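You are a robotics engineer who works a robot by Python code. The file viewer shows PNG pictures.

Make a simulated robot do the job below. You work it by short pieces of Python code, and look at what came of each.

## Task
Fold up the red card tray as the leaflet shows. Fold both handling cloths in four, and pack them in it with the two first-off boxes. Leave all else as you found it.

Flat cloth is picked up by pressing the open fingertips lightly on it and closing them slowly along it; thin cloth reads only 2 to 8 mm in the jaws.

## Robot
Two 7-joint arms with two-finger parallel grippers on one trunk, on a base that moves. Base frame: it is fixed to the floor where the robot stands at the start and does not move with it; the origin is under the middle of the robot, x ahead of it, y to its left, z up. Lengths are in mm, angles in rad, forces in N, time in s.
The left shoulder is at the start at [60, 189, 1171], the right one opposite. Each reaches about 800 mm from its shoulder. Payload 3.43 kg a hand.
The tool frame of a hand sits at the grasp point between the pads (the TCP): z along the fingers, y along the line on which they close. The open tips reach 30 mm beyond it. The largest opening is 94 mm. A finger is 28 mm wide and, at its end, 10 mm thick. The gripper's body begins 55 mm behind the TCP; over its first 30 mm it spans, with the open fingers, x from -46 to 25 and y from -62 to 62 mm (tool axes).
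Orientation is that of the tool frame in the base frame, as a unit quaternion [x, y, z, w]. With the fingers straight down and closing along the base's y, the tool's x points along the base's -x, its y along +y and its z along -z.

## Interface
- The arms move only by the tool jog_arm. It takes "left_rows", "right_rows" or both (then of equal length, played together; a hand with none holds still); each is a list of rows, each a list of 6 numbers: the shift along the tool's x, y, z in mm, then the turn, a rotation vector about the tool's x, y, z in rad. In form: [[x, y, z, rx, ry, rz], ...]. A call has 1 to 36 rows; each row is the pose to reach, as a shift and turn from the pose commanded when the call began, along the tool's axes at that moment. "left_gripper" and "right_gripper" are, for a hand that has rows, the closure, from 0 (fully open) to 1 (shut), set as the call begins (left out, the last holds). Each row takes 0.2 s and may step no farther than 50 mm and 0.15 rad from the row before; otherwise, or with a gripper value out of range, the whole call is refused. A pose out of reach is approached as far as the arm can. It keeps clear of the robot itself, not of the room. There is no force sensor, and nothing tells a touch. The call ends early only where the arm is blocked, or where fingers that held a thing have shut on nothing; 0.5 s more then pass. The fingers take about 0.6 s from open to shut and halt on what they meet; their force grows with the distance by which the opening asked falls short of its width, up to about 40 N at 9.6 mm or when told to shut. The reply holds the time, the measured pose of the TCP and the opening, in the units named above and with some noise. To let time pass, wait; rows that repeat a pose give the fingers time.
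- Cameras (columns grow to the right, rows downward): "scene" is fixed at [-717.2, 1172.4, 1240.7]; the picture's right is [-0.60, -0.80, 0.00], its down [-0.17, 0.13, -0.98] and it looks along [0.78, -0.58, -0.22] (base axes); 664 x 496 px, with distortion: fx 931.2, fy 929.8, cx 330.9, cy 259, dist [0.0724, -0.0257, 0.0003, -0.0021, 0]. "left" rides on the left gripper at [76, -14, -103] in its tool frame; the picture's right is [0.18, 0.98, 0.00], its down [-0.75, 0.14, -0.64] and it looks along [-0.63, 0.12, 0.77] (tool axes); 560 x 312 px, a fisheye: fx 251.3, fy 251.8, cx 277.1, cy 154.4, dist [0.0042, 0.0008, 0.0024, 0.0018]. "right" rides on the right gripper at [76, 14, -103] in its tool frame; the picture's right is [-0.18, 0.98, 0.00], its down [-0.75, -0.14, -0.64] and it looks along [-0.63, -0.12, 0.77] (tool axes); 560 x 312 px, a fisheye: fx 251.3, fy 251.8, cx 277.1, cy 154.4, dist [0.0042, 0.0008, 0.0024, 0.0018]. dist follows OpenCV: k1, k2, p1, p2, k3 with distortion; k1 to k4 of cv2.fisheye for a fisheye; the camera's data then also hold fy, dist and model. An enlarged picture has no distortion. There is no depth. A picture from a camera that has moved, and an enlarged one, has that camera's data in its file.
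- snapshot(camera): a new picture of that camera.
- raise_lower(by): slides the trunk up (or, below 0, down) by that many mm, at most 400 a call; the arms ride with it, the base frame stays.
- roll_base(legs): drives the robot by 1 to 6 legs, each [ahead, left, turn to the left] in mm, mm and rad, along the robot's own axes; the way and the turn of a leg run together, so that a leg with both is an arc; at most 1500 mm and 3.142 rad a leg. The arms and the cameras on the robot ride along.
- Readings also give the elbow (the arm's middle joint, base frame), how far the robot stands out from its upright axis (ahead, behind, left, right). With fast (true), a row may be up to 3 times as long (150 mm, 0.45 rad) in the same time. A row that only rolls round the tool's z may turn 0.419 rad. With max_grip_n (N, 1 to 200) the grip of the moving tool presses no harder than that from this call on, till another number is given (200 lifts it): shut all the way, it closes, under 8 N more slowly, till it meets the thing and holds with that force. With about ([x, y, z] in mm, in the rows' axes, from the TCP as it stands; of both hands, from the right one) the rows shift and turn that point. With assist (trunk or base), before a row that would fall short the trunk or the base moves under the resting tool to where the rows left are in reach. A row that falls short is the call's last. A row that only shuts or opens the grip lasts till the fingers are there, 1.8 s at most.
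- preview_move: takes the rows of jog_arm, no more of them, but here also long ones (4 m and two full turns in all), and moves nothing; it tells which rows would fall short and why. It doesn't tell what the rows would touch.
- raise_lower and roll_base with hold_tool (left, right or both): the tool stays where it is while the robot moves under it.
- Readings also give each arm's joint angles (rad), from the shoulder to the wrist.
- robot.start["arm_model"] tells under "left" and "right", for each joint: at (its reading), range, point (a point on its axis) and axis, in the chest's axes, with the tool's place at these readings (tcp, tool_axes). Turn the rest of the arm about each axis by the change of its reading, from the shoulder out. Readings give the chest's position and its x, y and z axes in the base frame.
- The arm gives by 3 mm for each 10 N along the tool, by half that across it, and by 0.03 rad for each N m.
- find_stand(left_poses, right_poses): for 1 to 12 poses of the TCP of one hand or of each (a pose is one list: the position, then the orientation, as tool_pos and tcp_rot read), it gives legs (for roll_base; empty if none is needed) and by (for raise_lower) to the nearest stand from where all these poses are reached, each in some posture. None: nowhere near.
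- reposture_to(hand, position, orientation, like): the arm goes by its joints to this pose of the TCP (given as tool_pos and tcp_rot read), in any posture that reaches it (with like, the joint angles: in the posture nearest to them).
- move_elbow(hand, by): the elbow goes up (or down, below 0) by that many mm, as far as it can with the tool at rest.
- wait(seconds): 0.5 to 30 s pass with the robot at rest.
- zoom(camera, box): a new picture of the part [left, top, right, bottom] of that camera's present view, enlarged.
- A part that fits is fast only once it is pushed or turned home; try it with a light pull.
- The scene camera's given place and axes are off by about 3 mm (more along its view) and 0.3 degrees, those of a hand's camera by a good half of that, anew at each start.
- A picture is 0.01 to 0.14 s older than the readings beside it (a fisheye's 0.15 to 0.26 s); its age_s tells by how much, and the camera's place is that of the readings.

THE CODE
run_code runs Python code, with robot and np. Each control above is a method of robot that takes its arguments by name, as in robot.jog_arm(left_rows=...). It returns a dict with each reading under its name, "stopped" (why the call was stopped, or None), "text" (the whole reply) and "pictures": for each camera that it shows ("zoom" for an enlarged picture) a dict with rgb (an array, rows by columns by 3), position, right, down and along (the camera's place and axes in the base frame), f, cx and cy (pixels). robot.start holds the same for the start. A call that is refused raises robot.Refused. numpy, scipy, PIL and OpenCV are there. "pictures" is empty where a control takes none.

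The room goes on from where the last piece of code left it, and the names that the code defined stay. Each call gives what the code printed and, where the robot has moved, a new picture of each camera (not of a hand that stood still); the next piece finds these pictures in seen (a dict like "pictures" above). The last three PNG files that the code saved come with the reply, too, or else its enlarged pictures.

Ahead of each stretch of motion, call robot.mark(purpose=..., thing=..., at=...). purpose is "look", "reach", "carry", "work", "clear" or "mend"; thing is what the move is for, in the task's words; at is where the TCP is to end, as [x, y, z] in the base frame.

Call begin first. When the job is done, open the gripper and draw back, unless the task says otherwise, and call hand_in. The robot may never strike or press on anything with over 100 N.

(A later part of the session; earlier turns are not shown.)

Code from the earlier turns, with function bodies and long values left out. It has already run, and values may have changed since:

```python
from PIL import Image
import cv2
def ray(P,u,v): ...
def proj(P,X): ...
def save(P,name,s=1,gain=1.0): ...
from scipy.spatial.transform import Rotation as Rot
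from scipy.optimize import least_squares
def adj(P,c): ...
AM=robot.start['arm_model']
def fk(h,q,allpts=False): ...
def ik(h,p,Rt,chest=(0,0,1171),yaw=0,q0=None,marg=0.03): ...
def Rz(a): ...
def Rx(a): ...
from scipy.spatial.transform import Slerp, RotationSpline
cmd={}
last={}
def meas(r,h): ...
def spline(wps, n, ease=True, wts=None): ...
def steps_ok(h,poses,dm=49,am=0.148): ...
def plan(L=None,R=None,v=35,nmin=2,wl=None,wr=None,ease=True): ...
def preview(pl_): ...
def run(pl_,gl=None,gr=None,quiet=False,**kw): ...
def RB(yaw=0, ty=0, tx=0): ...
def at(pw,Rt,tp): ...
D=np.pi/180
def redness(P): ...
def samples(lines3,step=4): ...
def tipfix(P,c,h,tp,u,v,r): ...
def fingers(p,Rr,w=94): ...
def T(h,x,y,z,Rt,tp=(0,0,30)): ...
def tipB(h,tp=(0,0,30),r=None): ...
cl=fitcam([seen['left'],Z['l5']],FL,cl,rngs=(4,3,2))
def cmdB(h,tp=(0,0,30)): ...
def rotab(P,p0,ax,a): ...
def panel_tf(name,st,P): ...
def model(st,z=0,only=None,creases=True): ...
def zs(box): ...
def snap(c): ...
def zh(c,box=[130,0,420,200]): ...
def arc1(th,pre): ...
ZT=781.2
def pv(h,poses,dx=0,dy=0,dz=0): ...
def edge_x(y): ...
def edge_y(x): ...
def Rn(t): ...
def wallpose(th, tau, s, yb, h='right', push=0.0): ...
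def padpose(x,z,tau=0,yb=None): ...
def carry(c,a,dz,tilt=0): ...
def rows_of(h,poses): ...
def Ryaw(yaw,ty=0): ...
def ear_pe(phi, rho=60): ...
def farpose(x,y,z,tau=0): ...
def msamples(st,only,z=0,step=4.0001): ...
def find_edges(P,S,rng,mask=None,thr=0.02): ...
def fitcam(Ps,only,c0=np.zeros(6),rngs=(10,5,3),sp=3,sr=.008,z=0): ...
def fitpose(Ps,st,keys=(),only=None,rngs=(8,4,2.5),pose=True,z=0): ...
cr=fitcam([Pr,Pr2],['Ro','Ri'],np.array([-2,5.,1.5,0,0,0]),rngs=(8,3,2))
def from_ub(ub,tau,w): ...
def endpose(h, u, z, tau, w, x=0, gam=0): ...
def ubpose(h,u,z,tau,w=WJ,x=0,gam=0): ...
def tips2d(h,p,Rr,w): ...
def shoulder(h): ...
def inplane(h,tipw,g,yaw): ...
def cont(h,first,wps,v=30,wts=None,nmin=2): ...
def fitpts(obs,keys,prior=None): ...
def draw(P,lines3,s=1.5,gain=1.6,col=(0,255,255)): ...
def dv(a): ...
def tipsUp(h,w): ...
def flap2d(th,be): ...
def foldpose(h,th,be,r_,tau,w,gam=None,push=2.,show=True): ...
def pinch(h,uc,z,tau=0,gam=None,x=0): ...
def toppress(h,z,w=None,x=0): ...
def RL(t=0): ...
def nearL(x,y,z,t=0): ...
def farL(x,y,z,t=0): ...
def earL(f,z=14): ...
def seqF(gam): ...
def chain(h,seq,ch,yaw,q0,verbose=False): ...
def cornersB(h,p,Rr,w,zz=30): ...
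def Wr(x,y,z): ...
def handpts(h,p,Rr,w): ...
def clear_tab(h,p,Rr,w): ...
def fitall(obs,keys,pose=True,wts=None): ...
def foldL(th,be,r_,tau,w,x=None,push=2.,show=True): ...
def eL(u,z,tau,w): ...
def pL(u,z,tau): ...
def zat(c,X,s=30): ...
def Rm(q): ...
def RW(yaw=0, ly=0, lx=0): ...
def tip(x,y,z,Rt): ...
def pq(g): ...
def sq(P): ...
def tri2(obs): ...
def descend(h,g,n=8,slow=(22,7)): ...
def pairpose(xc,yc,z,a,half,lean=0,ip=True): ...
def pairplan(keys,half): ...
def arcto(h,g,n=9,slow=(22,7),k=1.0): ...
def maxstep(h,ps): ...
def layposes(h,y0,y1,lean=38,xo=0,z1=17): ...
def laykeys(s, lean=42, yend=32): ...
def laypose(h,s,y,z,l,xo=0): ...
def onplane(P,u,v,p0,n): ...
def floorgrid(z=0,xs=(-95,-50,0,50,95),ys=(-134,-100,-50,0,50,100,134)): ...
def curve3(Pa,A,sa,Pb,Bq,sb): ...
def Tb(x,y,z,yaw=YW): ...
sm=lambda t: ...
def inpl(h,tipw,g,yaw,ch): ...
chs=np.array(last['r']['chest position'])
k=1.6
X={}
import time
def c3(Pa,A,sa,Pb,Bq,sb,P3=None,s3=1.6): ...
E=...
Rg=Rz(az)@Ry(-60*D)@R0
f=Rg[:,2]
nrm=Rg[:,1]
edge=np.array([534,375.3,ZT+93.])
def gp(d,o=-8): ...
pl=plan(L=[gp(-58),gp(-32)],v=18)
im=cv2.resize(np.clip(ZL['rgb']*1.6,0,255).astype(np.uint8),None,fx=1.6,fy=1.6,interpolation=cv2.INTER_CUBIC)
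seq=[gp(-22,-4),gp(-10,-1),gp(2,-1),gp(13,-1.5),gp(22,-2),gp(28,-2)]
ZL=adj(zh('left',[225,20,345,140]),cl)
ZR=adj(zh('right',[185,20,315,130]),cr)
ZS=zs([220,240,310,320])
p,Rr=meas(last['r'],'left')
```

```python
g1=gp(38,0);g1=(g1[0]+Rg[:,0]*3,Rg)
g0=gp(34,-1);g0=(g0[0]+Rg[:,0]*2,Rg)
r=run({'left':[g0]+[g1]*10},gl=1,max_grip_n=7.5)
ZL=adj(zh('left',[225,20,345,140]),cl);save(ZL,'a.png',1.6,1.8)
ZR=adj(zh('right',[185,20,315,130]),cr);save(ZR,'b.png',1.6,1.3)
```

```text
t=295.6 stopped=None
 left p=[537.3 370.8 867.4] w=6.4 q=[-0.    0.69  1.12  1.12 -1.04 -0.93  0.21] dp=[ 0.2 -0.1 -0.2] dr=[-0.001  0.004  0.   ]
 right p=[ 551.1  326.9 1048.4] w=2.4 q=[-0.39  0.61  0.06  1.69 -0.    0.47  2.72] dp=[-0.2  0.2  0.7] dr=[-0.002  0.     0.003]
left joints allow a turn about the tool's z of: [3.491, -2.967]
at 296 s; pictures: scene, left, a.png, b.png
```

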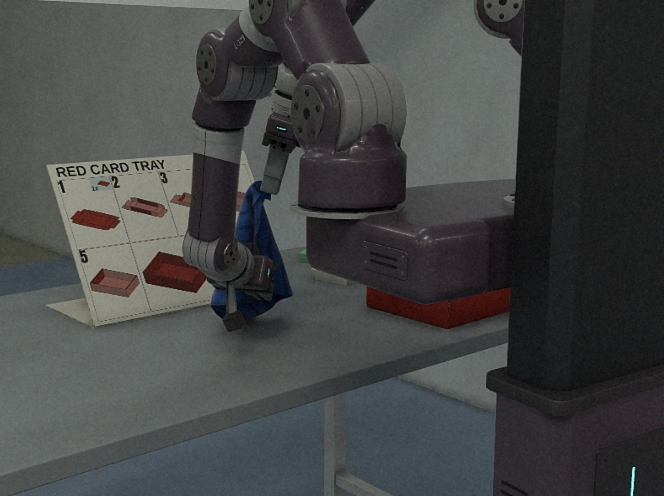

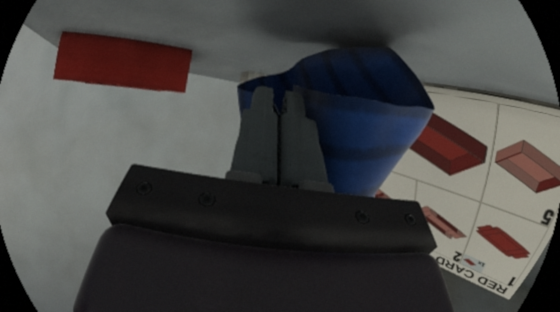

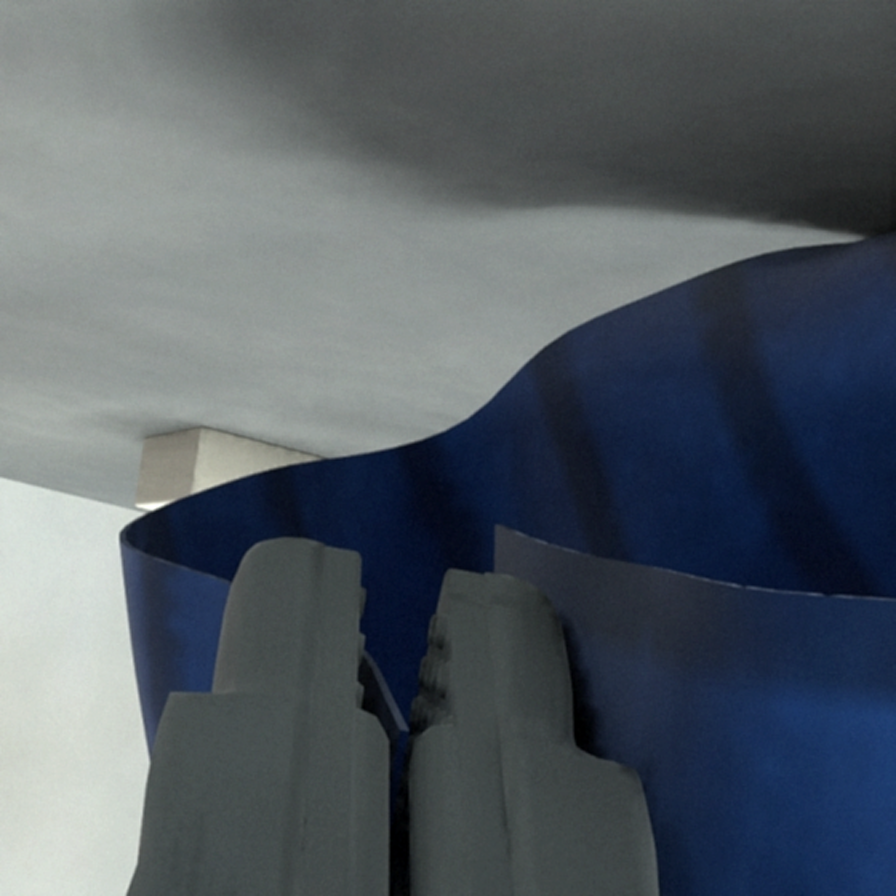

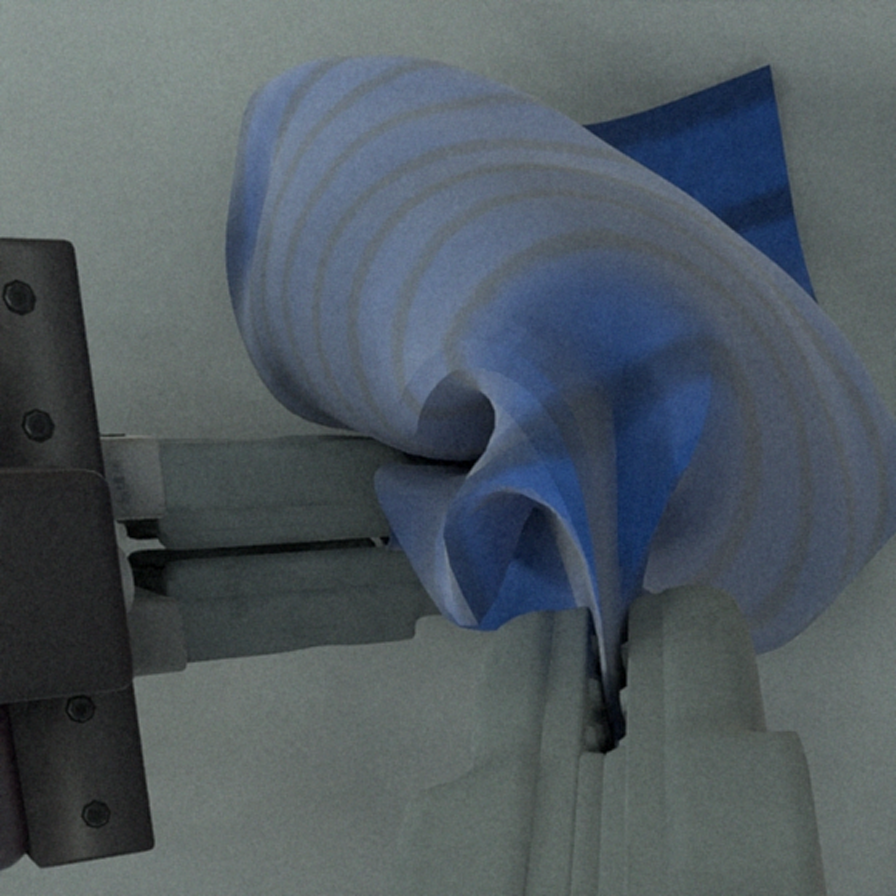

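```python
tR0=cmd['right'][0]+cmd['right'][1]@[0,0,30];tL0=cmd['left'][0]+cmd['left'][1]@[0,0,30]
print(tR0,tL0,np.linalg.norm(tR0-tL0))
tR1=np.array([635,255,ZT+275]);tL1=tR1+[0,163,-18]
gR=inplane('right',tR1,13,-152*D)
RL1=Rx(6*D)@inplane('left',tL1,13,-np.pi/2)[1]
n=16;t=np.arange(1,n+1)/n;t=0.35*t+0.65*(3*t**2-2*t**3)
sR=Slerp([0,1],Rot.from_matrix([cmd['right'][1],gR[1]]));sL=Slerp([0,1],Rot.from_matrix([cmd['left'][1],RL1]))
v0=tL0-tR0;v1=tL1-tR1;th0=np.arctan2(v0[1],-v0[2]);th1=np.arctan2(v1[1],-v1[2])
Lq=[];Rq=[]
for u in t:
    tr=tR0+(tR1-tR0)*np.array([u,u,min(1,1.6*u)]);th=th0+(th1-th0)*u;dd=np.interp(u,[0,0.3,1],[168,160,164])
    tl=tr+np.array([v0[0]*(1-u)-25*np.sin(np.pi*u),dd*np.sin(th),-dd*np.cos(th)])
    Rq.append(at(tr,sR(u).as_matrix(),[0,0,30]));Lq.append(at(tl,sL(u).as_matrix(),[0,0,30]))
pl={'left':[cmd['left']]+Lq,'right':[cmd['right']]+Rq};print(steps_ok('left',pl['left'],45),steps_ok('right',pl['right'],45));preview(pl)
for h in pl:
    Q,e,m=chain(h,pl[h],chs,-0.027,np.array(last['r'][h+'_joint angles']));print(Q[::4].round(2),round(e,1),m.round(2))
    print([(p+Rr@[0,0,30]-[0,0,ZT]).round().tolist() for p,Rr in pl[h][::2]])
```

```text
[ 560.   330.  1019.2] [552.015 349.571 852.602] 167.933639362887
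True True
preview: left hand would fall short: row 13, 14, 15, 16, 17 (row 13: joint 5 at its end (1 is at the shoulder); short by 9.0 mm and 0.052 rad; another posture of the arm reaches the last pose; with assist the robot looks for a place from which the rows are in reach)
[[-0.01  0.7   1.12  1.11 -1.04 -0.93  0.21]
 [ 0.01  0.54  1.04  1.25 -1.23 -0.71  0.27]
 [-0.04  0.5   0.63  1.5  -1.85 -0.42  0.73]
 [-0.12  0.84 -0.21  1.75 -2.83 -0.49  1.55]
 [-0.11  0.84 -0.21  1.62 -2.83 -0.61  1.43]] 57.0 [2.13 0.78 0.24 0.81 0.03 1.08 1.45]
[[552.0, 350.0, 71.0], [552.0, 360.0, 80.0], [554.0, 375.0, 97.0], [558.0, 391.0, 123.0], [569.0, 407.0, 154.0], [585.0, 417.0, 189.0], [605.0, 421.0, 217.0], [623.0, 420.0, 241.0], [635.0, 418.0, 257.0]]
[[-0.39  0.62  0.06  1.69  0.    0.47  2.71]
 [-0.35  0.64  0.03  1.63  0.    0.55  2.73]
 [-0.3   0.69 -0.02  1.52  0.    0.68  2.77]
 [-0.24  0.76 -0.06  1.39  0.    0.8   2.81]
 [-0.21  0.82 -0.08  1.31  0.    0.86  2.84]] 0.0 [1.86 0.93 0.37 0.88 2.86 0.1  0.16]
[[560.0, 330.0, 238.0], [565.0, 325.0, 242.0], [574.0, 316.0, 249.0], [585.0, 305.0, 258.0], [598.0, 292.0, 268.0], [610.0, 280.0, 275.0], [621.0, 269.0, 275.0], [630.0, 260.0, 275.0], [635.0, 255.0, 275.0]]
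at 296 s; pictures: scene
```

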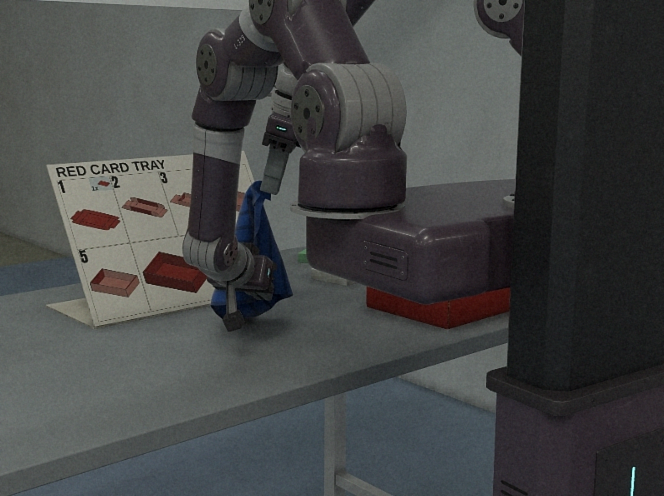

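```python
Lq=[];Rq=[];shL=shoulder('left');az0=np.arctan2(tL0[1]-shL[1],tL0[0]-shL[0])
ss=lambda x:(lambda y:y*y*(3-2*y))(np.clip(x,0,1))
for u in t:
    tr=tR0+(tR1-tR0)*np.array([u,u,min(1,1.6*u)]);th=th0+(th1-th0)*u;dd=np.interp(u,[0,0.3,1],[168,160,164])
    tl=tr+np.array([v0[0]*(1-u)-25*np.sin(np.pi*u),dd*np.sin(th),-dd*np.cos(th)])
    dl=(-55*D-az0)*(1-min(1,u/0.5))**1.3;le=60+(13-60)*u**1.25;yw=az0+(-np.pi/2-az0)*min(1,1.15*u)
    Rl=Rz(dl)@inplane('left',tl,le,yw)[1]
    Rq.append(at(tr,sR(u).as_matrix(),[0,0,30]));Lq.append(at(tl,Rl,[0,0,30]))
pl={'left':[cmd['left']]+Lq,'right':[cmd['right']]+Rq};print(steps_ok('left',pl['left'],45),steps_ok('right',pl['right'],45));preview(pl)
h='left';Q,e,m=chain(h,pl[h],chs,-0.027,np.array(last['r'][h+'_joint angles']));print(Q[::2].round(2),round(e,1),m.round(2))
print([Rr[:,1].round(2).tolist() for p,Rr in Lq[::3]])
```

```text
True True
preview: every row is in reach
[[-0.01  0.7   1.12  1.11 -1.04 -0.93  0.21]
 [-0.04  0.58  1.2   1.16 -0.87 -0.88  0.06]
 [-0.1   0.4   1.28  1.25 -0.61 -0.76 -0.16]
 [-0.19  0.22  1.29  1.33 -0.31 -0.54 -0.42]
 [-0.23  0.13  1.19  1.35 -0.   -0.24 -0.81]
 [-0.2   0.15  1.04  1.3   0.    0.1  -1.07]
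 [-0.18  0.26  0.87  1.16  0.    0.43 -1.28]
 [-0.18  0.41  0.71  1.01  0.    0.71 -1.37]
 [-0.18  0.53  0.6   0.9   0.    0.9  -1.37]] 0.0 [2.03 0.44 0.36 0.86 1.82 0.06 1.63]
[[0.8, 0.6, 0.04], [0.71, 0.66, 0.25], [0.68, 0.59, 0.44], [0.83, 0.31, 0.46], [0.94, 0.01, 0.34], [0.98, 0.01, 0.22]]
at 296 s; pictures: scene
```

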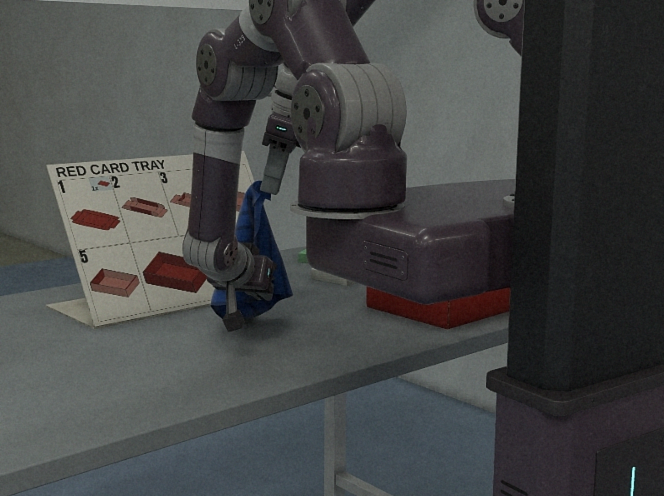

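```python
robot.mark(purpose='mend',thing='blue handling cloth',at=[float(v) for v in pl['left'][-1][0]])
r=run(pl,gl=1,max_grip_n=20)
time.sleep(1.0)
ZL=adj(zh('left',[140,0,400,150]),cl);save(ZL,'a.png',1.5,1.4)
ZR=adj(zh('right',[140,0,400,150]),cr);save(ZR,'b.png',1.5,1.3)
ZS=zs([150,120,340,330]);save(ZS,'c.png',1.6,1.6)
```

```text
t=299.7 stopped=None
 left p=[ 628.6  419.  1068.1] w=5.6 q=[-0.18  0.67  0.22  1.22 -0.    0.8  -1.37] dp=[ 0.2 -0.4  0.7] dr=[ 0.001  0.001 -0.001]
 right p=[ 628.1  254.3 1086.1] w=2.4 q=[-0.22  0.73  0.09  1.23 -0.    0.86  2.84] dp=[-0.3  0.6  0.7] dr=[ 0.002 -0.004  0.003]
left joints allow a turn about the tool's z of: [1.571, -4.363] right joints allow a turn about the tool's z of: [0.175, -5.76]
at 302 s; pictures: scene, right, left, a.png, b.png, c.png
```

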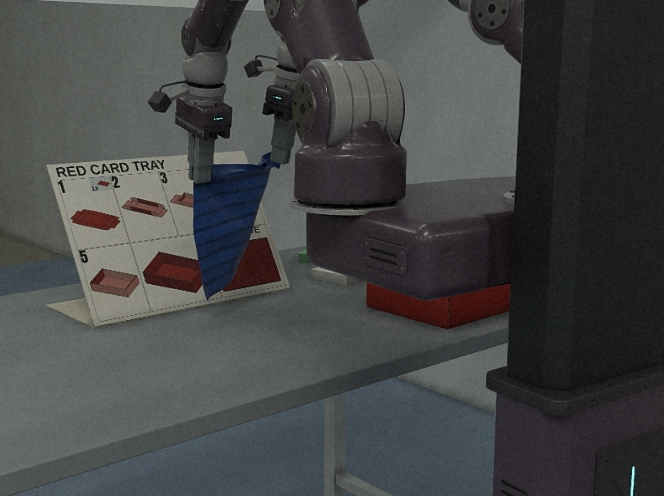

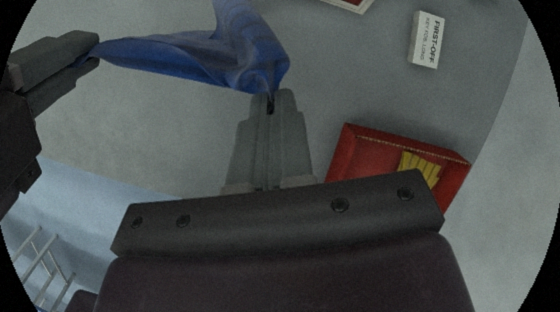

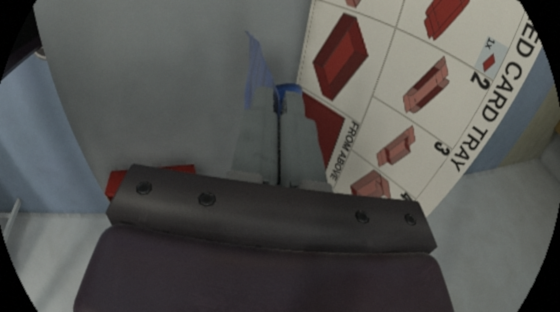

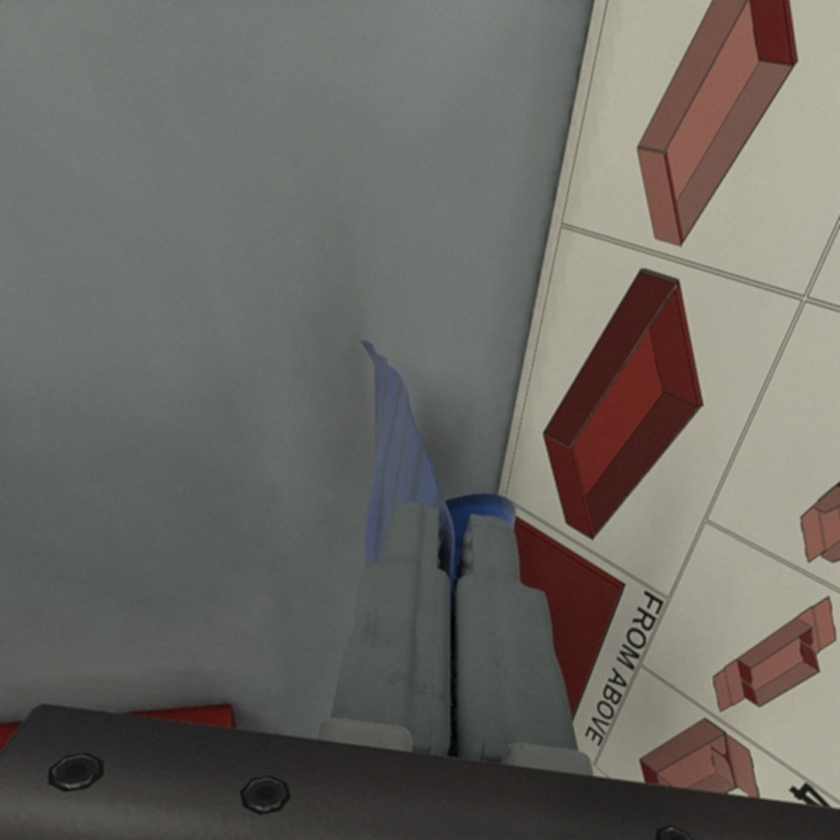

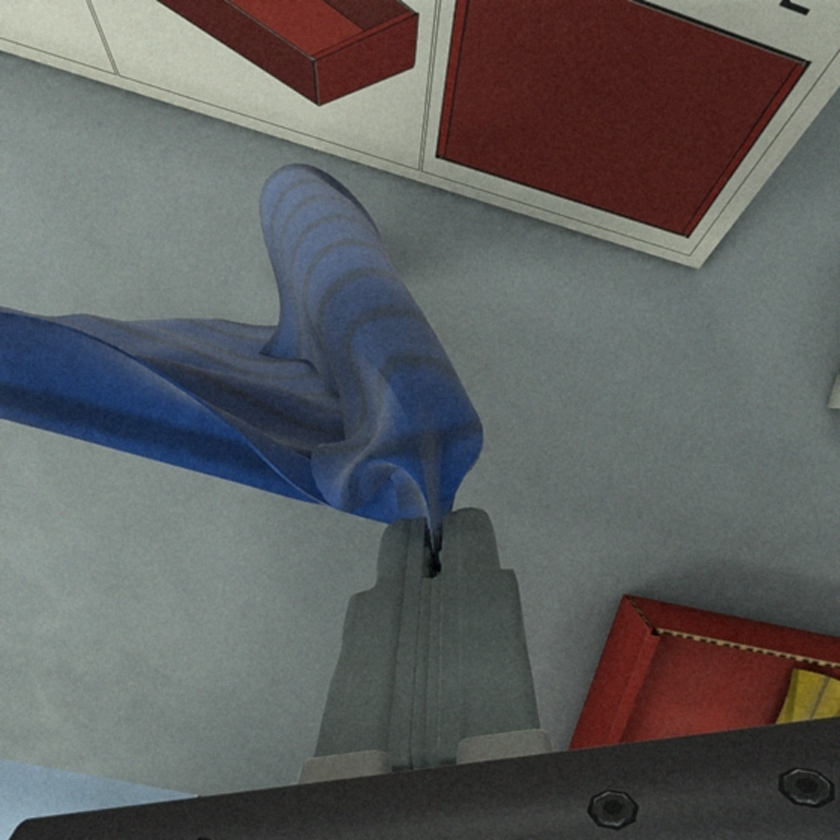

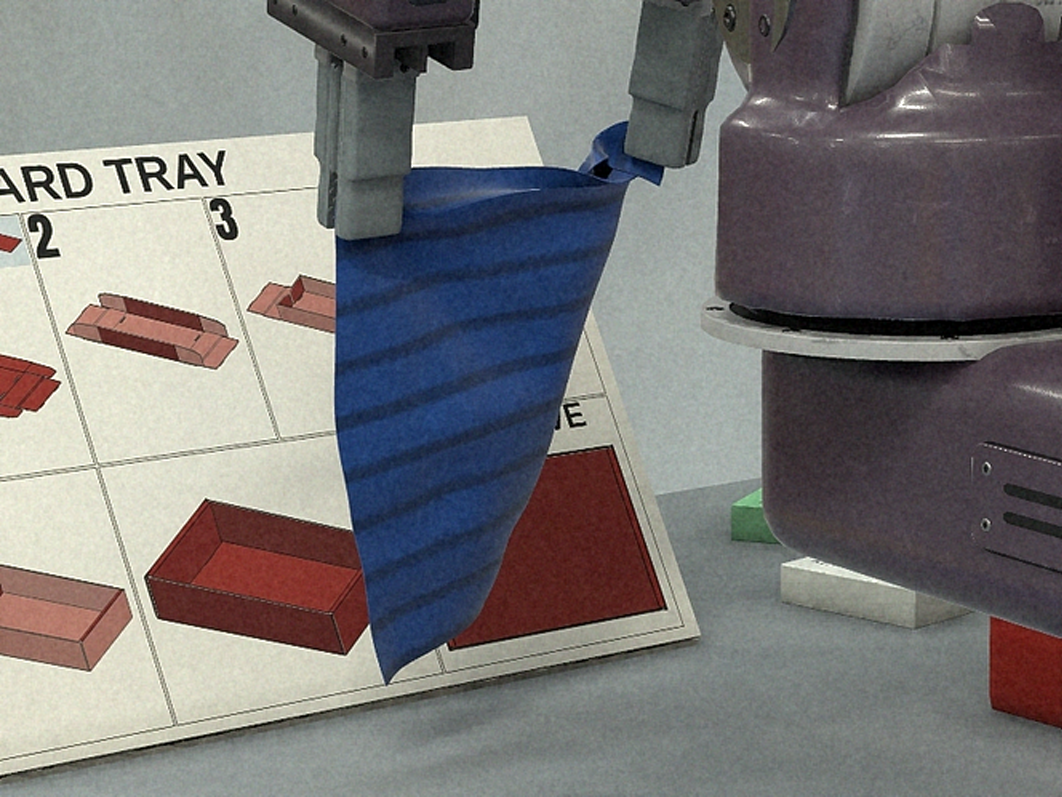

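```python
r=last['r'];chs=np.array(r['chest position']);Ach=np.array(r['chest axes']).T
qr=np.array(r['right_joint angles'])
for le in (30,36,40,44,48):
    p,Rr=inplane('right',tR1,le,-152*D);q,e=ik('right',p,Rr,chest=chs,yaw=-0.027,q0=qr);print(le,q.round(2),round(e,1))
def rollR(Rr,a): return Rr@Rz(a)
for le in (38,42,46):
    Ra=inplane('right',tR1,le,-152*D)[1]
    seq=spline([cmd['right'],at(tR1,Ra,[0,0,30])],5)+[at(tR1,Ra@Rz(a),[0,0,30]) for a in np.linspace(0.25,2.75,11)]
    preview({'right':seq})
```

```text
30 [-0.21  0.51  0.25  1.53  0.    0.33  2.84] 0.0
36 [-0.21  0.45  0.31  1.6   0.    0.15  2.84] 0.0
40 [-0.21  0.42  0.35  1.65  0.02  0.02  2.82] 0.0
44 [-0.21  0.4   0.39  1.69 -0.01 -0.1   2.85] 0.0
48 [-0.21  0.38  0.43  1.72 -0.   -0.22  2.84] 0.0
preview: right hand would fall short: row 7, 8, 9, 10, 11, 12, 13, 14, 15, 16 (row 7: joint 7 at its end (1 is at the shoulder); short by 1.0 mm and 0.087 rad; another posture of the arm reaches the last pose; with assist the robot looks for a place from which the rows are in reach)
preview: every row is in reach
preview: every row is in reach
at 305 s; pictures: scene
```

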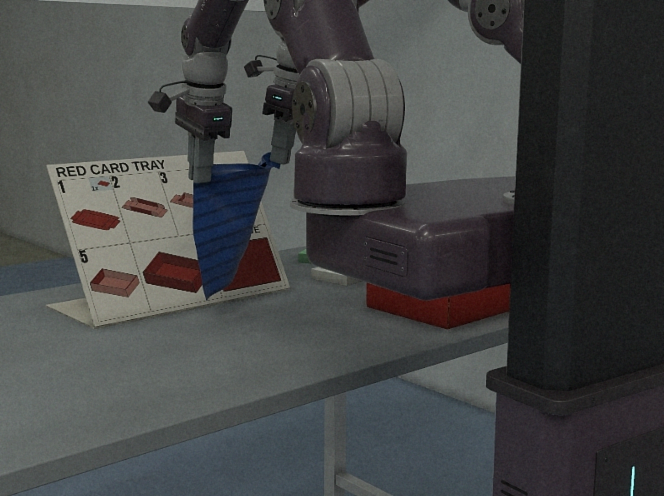

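```python
Ra=inplane('right',tR1,44,-152*D)[1]
tt=np.arange(1,13)/12;tt=0.5*tt+0.5*(3*tt**2-2*tt**3)
seq=spline([cmd['right'],at(tR1,Ra,[0,0,30])],5)+[at(tR1,Ra@Rz(2.75*a),[0,0,30]) for a in tt]
pv=preview({'right':seq})
if 'every row' in pv['text']:
    robot.mark(purpose='mend',thing='blue handling cloth',at=[float(v) for v in seq[-1][0]])
    r=run({'right':seq})
    time.sleep(1.0)
    ZL=adj(zh('left',[140,0,400,150]),cl);save(ZL,'a.png',1.5,1.4)
    ZR=adj(zh('right',[140,0,400,150]),cr);save(ZR,'b.png',1.5,1.3)
    ZS=zs([150,120,340,330]);save(ZS,'c.png',1.6,1.6)
```

```text
preview: every row is in reach
t=311.7 stopped=None
 left p=[ 628.2  419.  1067.9] w=5.6 q=[-0.18  0.76  0.    1.35 -0.    0.8  -1.37] dp=[-0.2 -0.4  0.5] dr=[ 0.002 -0.    -0.001]
 right p=[ 614.1  250.5 1078.6] w=2.4 q=[-0.22  0.2   0.73  1.44  2.56  0.    3.04] dp=[-0.4 -0.6  0.8] dr=[ 0.002 -0.002  0.001]
right joints allow a turn about the tool's z of: [0.175, -6.283]
at 314 s; pictures: scene, right, a.png, b.png, c.png
```

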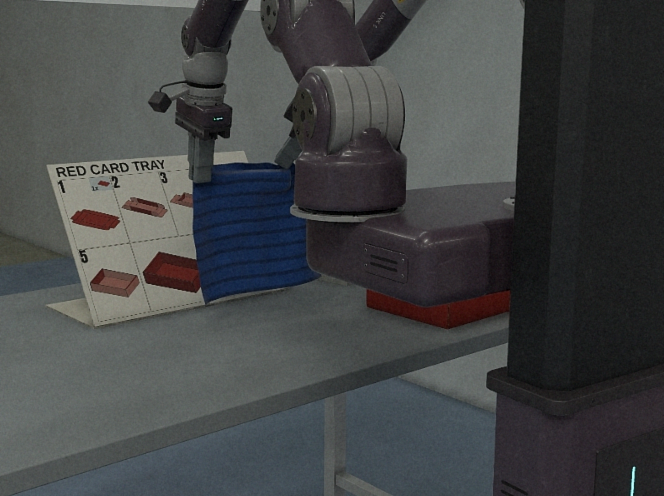

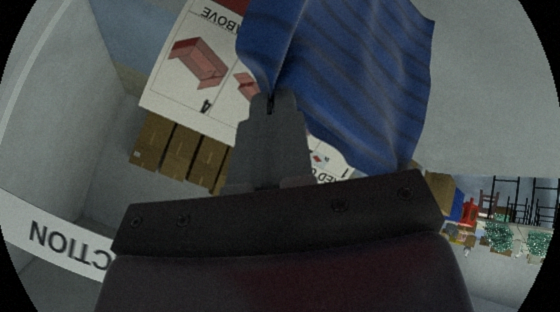

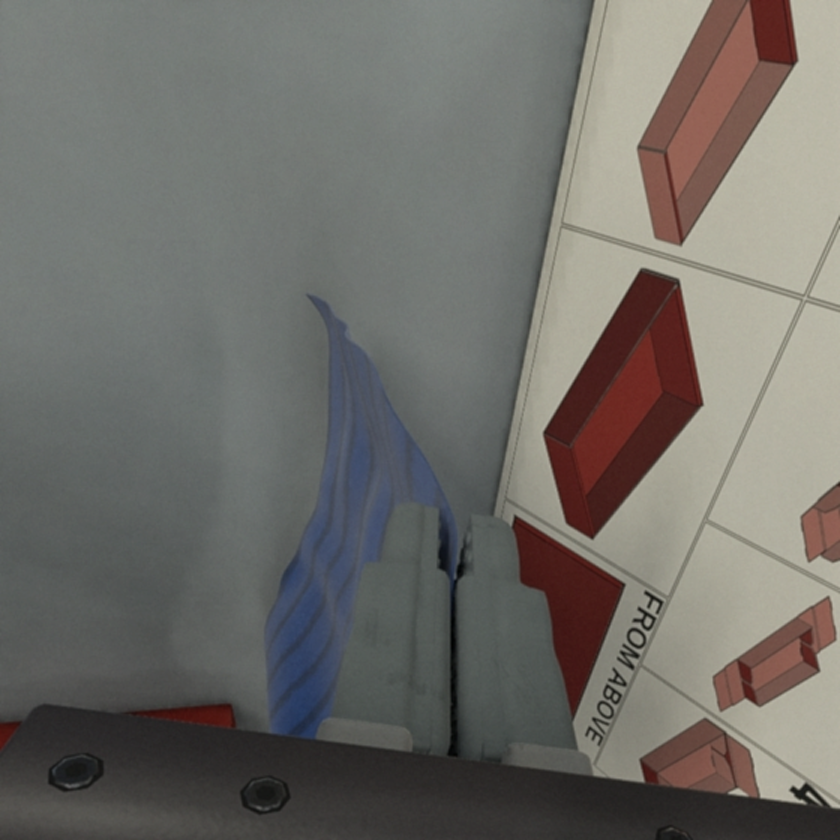

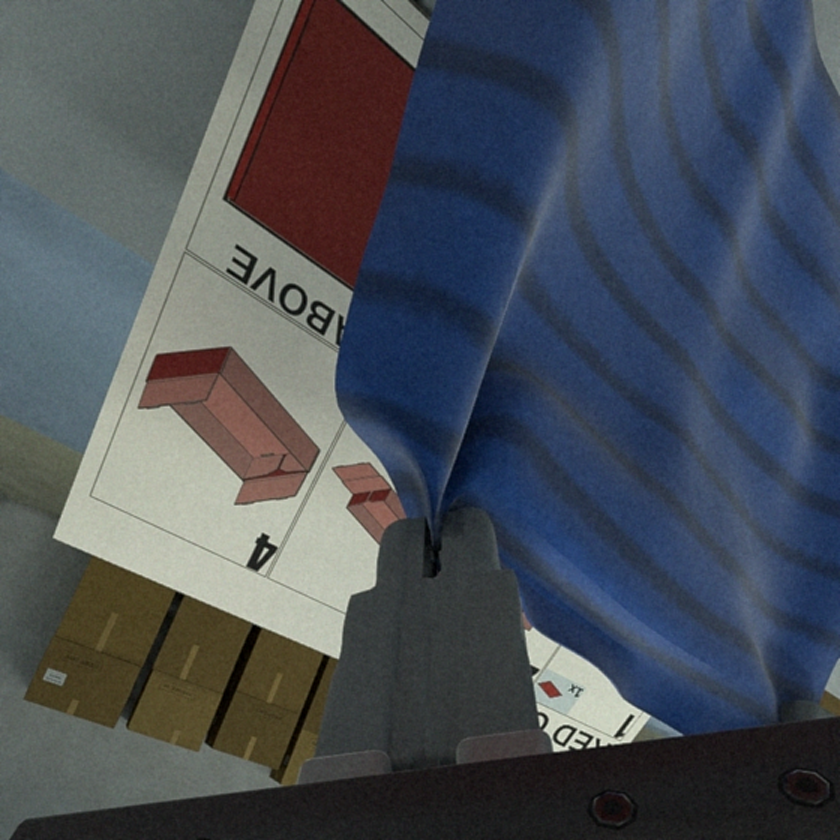

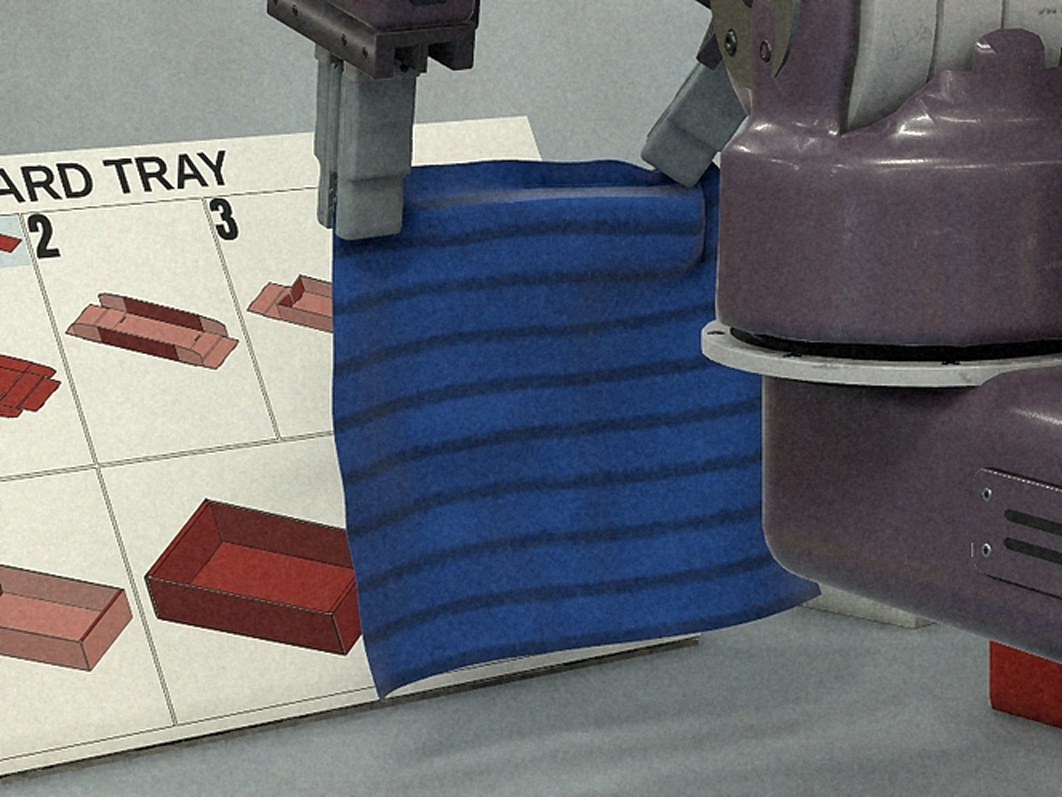

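```python
Xb,e=tri2([(ZS,381/k,700/k),(ZL,307/1.5,294/1.5)]);print('left bottom',(Xb-[0,0,ZT]).round(),e)
ZRw=adj(zh('right',[180,0,440,60]),cr);save(ZRw,'a.png',1.5,1.3)
r=last['r'];chs=np.array(r['chest position']);print(chs)
lo,hi=np.array(AM['right']['range']).T
def singular_range(h,tipw,ch,yaw=-0.027):
    out=[]
    for q3 in np.linspace(-0.4,1.6,11):
        def res(v):
            q=np.array([v[0],v[1],q3,v[2],0,0,0]);p,Rr=fk(h,q);return Rz(yaw)@(p+Rr@[0,0,30])+ch-tipw
        s=least_squares(res,[0,0.4,1.5],bounds=([-2,-0.28,0.06],[2,2.6,2.5]))
        if np.linalg.norm(s.fun)<1:
            q=np.array([s.x[0],s.x[1],q3,s.x[2],0,0,0]);p,Rr=fk(h,q);f_=Rz(yaw)@Rr[:,2];sh=shoulder(h);a=np.arctan2(tipw[1]-sh[1],tipw[0]-sh[0])
            out.append((round(q3,1),round(np.degrees(np.arctan2(f_[0]*np.cos(a)+f_[1]*np.sin(a),-f_[2])))))
    return out
for x,z in [(635,275),(500,280),(390,265),(420,220),(500,140),(580,70),(625,25)]:
    print(x,z,singular_range('right',np.array([x,255,ZT+z]),chs))
```

```text
left bottom [615. 423.  46.] 0.27956052163765055
[  34.3  341.1 1174. ]
635 275 [(np.float64(-0.4), 40), (np.float64(-0.2), 40), (np.float64(0.0), 40), (np.float64(0.2), 41), (np.float64(0.4), 42), (np.float64(0.6), 43), (np.float64(0.8), 45), (np.float64(1.0), 46), (np.float64(1.2), 49), (np.float64(1.4), 51), (np.float64(1.6), 54)]
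500 280 [(np.float64(-0.4), 32), (np.float64(-0.2), 32), (np.float64(0.0), 33), (np.float64(0.2), 33), (np.float64(0.4), 34), (np.float64(0.6), 36), (np.float64(0.8), 38)]
390 265 [(np.float64(0.2), 27), (np.float64(0.4), 28), (np.float64(0.6), 30)]
420 220 [(np.float64(0.0), 21), (np.float64(0.2), 21), (np.float64(0.4), 22), (np.float64(0.6), 24), (np.float64(0.8), 26)]
500 140 [(np.float64(-0.4), 18), (np.float64(-0.2), 18), (np.float64(0.0), 18), (np.float64(0.2), 19), (np.float64(0.4), 20), (np.float64(0.6), 21), (np.float64(0.8), 23), (np.float64(1.0), 25), (np.float64(1.2), 27), (np.float64(1.4), 30), (np.float64(1.6), 33)]
580 70 [(np.float64(-0.4), 21), (np.float64(-0.2), 21), (np.float64(0.0), 21), (np.float64(0.2), 22), (np.float64(0.4), 23), (np.float64(0.6), 24), (np.float64(0.8), 25), (np.float64(1.0), 27), (np.float64(1.2), 30), (np.float64(1.4), 32), (np.float64(1.6), 35)]
625 25 [(np.float64(-0.4), 24), (np.float64(-0.2), 24), (np.float64(0.0), 24), (np.float64(0.2), 25), (np.float64(0.4), 26), (np.float64(0.6), 27), (np.float64(0.8), 29), (np.float64(1.0), 31), (np.float64(1.2), 33), (np.float64(1.4), 36), (np.float64(1.6), 40)]
at 316 s; pictures: a.png
```

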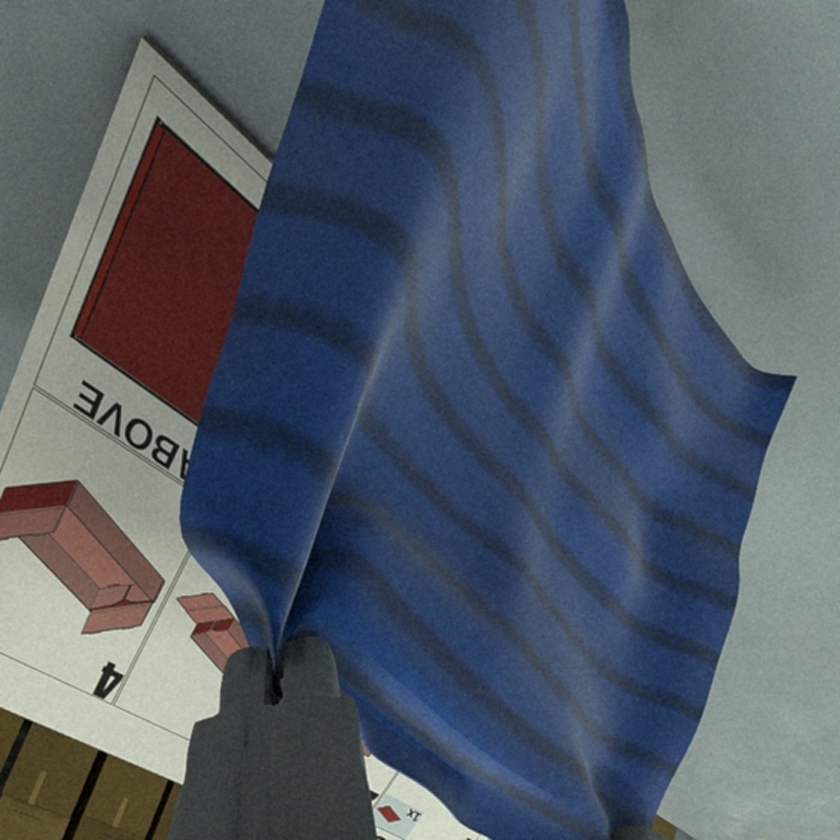

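```python
o_=ZS['position'];d_=ray(ZS,821/k,594/k);d_=d_[1] if isinstance(d_,tuple) else d_
for y in (160,180,200,220):
    Xp=o_+d_*(y-o_[1])/d_[1];print((Xp-[0,0,ZT]).round(),round(np.linalg.norm(Xp-Xb)))
def rpose(tipw,q6,q5=2.70,tot=5.58,q3=0.5):
    def fq(v): return np.array([v[0],v[1],q3,v[2],q5,q6,tot-q5])
    def res(v):
        p,Rr=fk('right',fq(v));return Rz(-0.027)@(p+Rr@[0,0,30])+chs-tipw
    s=least_squares(res,[-0.2,0.4,1.5]);p,Rr=fk('right',fq(s.x))
    return at(tipw,Rz(-0.027)@Rr,[0,0,30]),fq(s.x)
g,q=rpose(tR1,0,2.56,5.6,0.73);print(q.round(2),Rot.from_matrix(g[1]@cmd['right'][1].T).as_rotvec().round(3))
keys=[(570,0,257,18,0.04,13),(480,2,256,18,0.14,13),(410,5,250,17,0.2,12),(383,8,232,16,0.22,10),(389,10,212,15,0.24,8),(413,14,192,14,0.26,6),(450,18,165,13,0.26,5),(500,23,122,11,0.24,4),(550,27,78,9,0.18,4),(595,29,40,7,0.12,4),(620,30,21,5,0.08,4),(630,30,14,4,0.06,4)]
Lk=[];Rk=[]
for x,dy,z,dz,q6,ll in keys:
    Lk.append(inplane('left',np.array([x,418+dy,ZT+z]),ll,-np.pi/2));g,q=rpose(np.array([x+4,255+dy,ZT+z+dz]),q6);Rk.append(g)
    print(x,z,q.round(2),'f',g[1][:,2].round(2),'ridge',g[1][:,0].round(2))
pl=plan(L=Lk,R=Rk,v=32);print(len(pl['left']));preview(pl)
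```

```text
[642. 160.  52.] 264
[615. 180.  60.] 243
[588. 200.  68.] 225
[561. 220.  76.] 212
[-0.22  0.21  0.73  1.44  2.56  0.    3.04] [ 0.006  0.002 -0.006]
570 257 [-0.23  0.19  0.5   1.81  2.7   0.04  2.88] f [ 0.62  0.14 -0.77] ridge [-0.44 -0.75 -0.49]
480 256 [-0.25 -0.02  0.5   2.13  2.7   0.14  2.88] f [ 0.58  0.19 -0.79] ridge [-0.42 -0.76 -0.5 ]
410 250 [-0.29 -0.16  0.5   2.36  2.7   0.2   2.88] f [ 0.54  0.23 -0.81] ridge [-0.41 -0.77 -0.49]
383 232 [-0.32 -0.14  0.5   2.42  2.7   0.22  2.88] f [ 0.48  0.24 -0.84] ridge [-0.41 -0.79 -0.46]
389 212 [-0.31 -0.03  0.5   2.38  2.7   0.24  2.88] f [ 0.44  0.24 -0.86] ridge [-0.43 -0.79 -0.44]
413 192 [-0.3   0.1   0.5   2.28  2.7   0.26  2.88] f [ 0.43  0.23 -0.87] ridge [-0.45 -0.78 -0.43]
450 165 [-0.28  0.26  0.5   2.13  2.7   0.26  2.88] f [ 0.42  0.22 -0.88] ridge [-0.47 -0.78 -0.42]
500 122 [-0.27  0.48  0.5   1.9   2.7   0.24  2.88] f [ 0.42  0.21 -0.88] ridge [-0.48 -0.77 -0.41]
550 78 [-0.26  0.69  0.5   1.64  2.7   0.18  2.88] f [ 0.42  0.18 -0.89] ridge [-0.49 -0.78 -0.39]
595 40 [-0.26  0.88  0.5   1.39  2.7   0.12  2.88] f [ 0.45  0.16 -0.88] ridge [-0.49 -0.78 -0.39]
620 21 [-0.26  0.98  0.5   1.23  2.7   0.08  2.88] f [ 0.46  0.14 -0.87] ridge [-0.49 -0.78 -0.39]
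630 14 [-0.26  1.02  0.5   1.16  2.7   0.06  2.88] f [ 0.47  0.14 -0.87] ridge [-0.49 -0.78 -0.39]
24
preview: every row is in reach
at 319 s; pictures: scene
```

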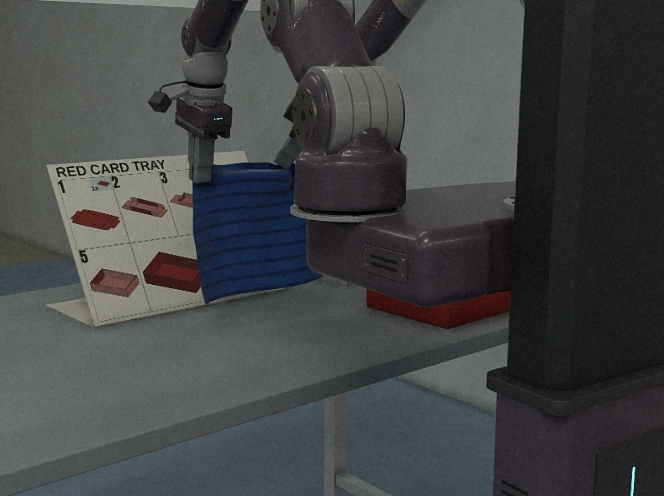

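```python
def mk(tot,q5):
    Lk=[];Rk=[]
    for i,(x,dy,z,dz,q6,ll) in enumerate(keys):
        a=min(1,(i+1)/3)
        Lk.append(inplane('left',np.array([x,418+dy,ZT+z]),ll,-np.pi/2));Rk.append(rpose(np.array([x+4,255+dy,ZT+z+dz]),q6,2.6+a*(q5-2.6),5.6+a*(tot-5.6))[0])
    P_=np.array([cmd['left'][0]]+[g[0] for g in Lk]);w=np.linalg.norm(np.diff(P_,axis=0),axis=1);w[3:6]*=1.6
    return plan(L=Lk,R=Rk,v=33,wl=w,wr=w)
for tot,q5 in((5.74,2.77),(5.58,2.7)):
    pl=mk(tot,q5);pv=preview(pl);print(len(pl['left']))
    if 'every row' in pv['text']: break
dist=[np.linalg.norm((a[0]+a[1]@[0,0,30])-(b[0]+b[1]@[0,0,30])) for a,b in zip(pl['left'],pl['right'])];print(np.round(dist))
print([(p+Rr@[0,0,30]-[0,0,ZT])[[0,2]].round().tolist() for p,Rr in pl['left']])
if 'every row' in pv['text']:
    robot.mark(purpose='mend',thing='blue handling cloth',at=[float(v) for v in pl['left'][-1][0]])
    r=run(pl)
    ZL=adj(zh('left',[0,0,130,300]),cl);save(ZL,'a.png',1.5,1.4)
    ZR=adj(zh('right',[180,0,440,60]),cr);save(ZR,'b.png',1.5,1.3)
    ZS=zs([160,250,400,380]);save(ZS,'c.png',1.6,1.6)
```

```text
preview: every row is in reach
26
[164. 164. 164. 164. 164. 164. 164. 164. 164. 164. 164. 164. 164. 164. 164. 164. 163. 163. 163. 163. 163. 163. 163. 163. 163. 163.]
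[[622.0, 257.0], [607.0, 257.0], [589.0, 257.0], [568.0, 257.0], [545.0, 257.0], [520.0, 257.0], [494.0, 256.0], [465.0, 256.0], [434.0, 253.0], [408.0, 249.0], [388.0, 239.0], [384.0, 224.0], [393.0, 207.0], [409.0, 195.0], [431.0, 179.0], [456.0, 160.0], [479.0, 141.0], [500.0, 122.0], [521.0, 103.0], [541.0, 86.0], [560.0, 70.0], [577.0, 55.0], [593.0, 42.0], [607.0, 31.0], [620.0, 21.0], [630.0, 14.0]]
t=327.7 stopped=None
 left p=[627.7 449.  825.3] w=6.0 q=[-0.12  1.29  0.1   1.03  0.    0.64 -1.42] dp=[-0.2  0.7  0.2] dr=[-0.002 -0.    -0.001]
 right p=[619.9 281.1 825.6] w=2.4 q=[-0.26  1.02  0.49  1.17  2.77  0.06  2.97] dp=[0.1 0.1 0.3] dr=[ 0.002  0.003 -0.002]
left joints allow a turn about the tool's z of: [1.571, -4.363] right joints allow a turn about the tool's z of: [0.0, -6.283]
at 329 s; pictures: scene, right, left, a.png, b.png, c.png
```

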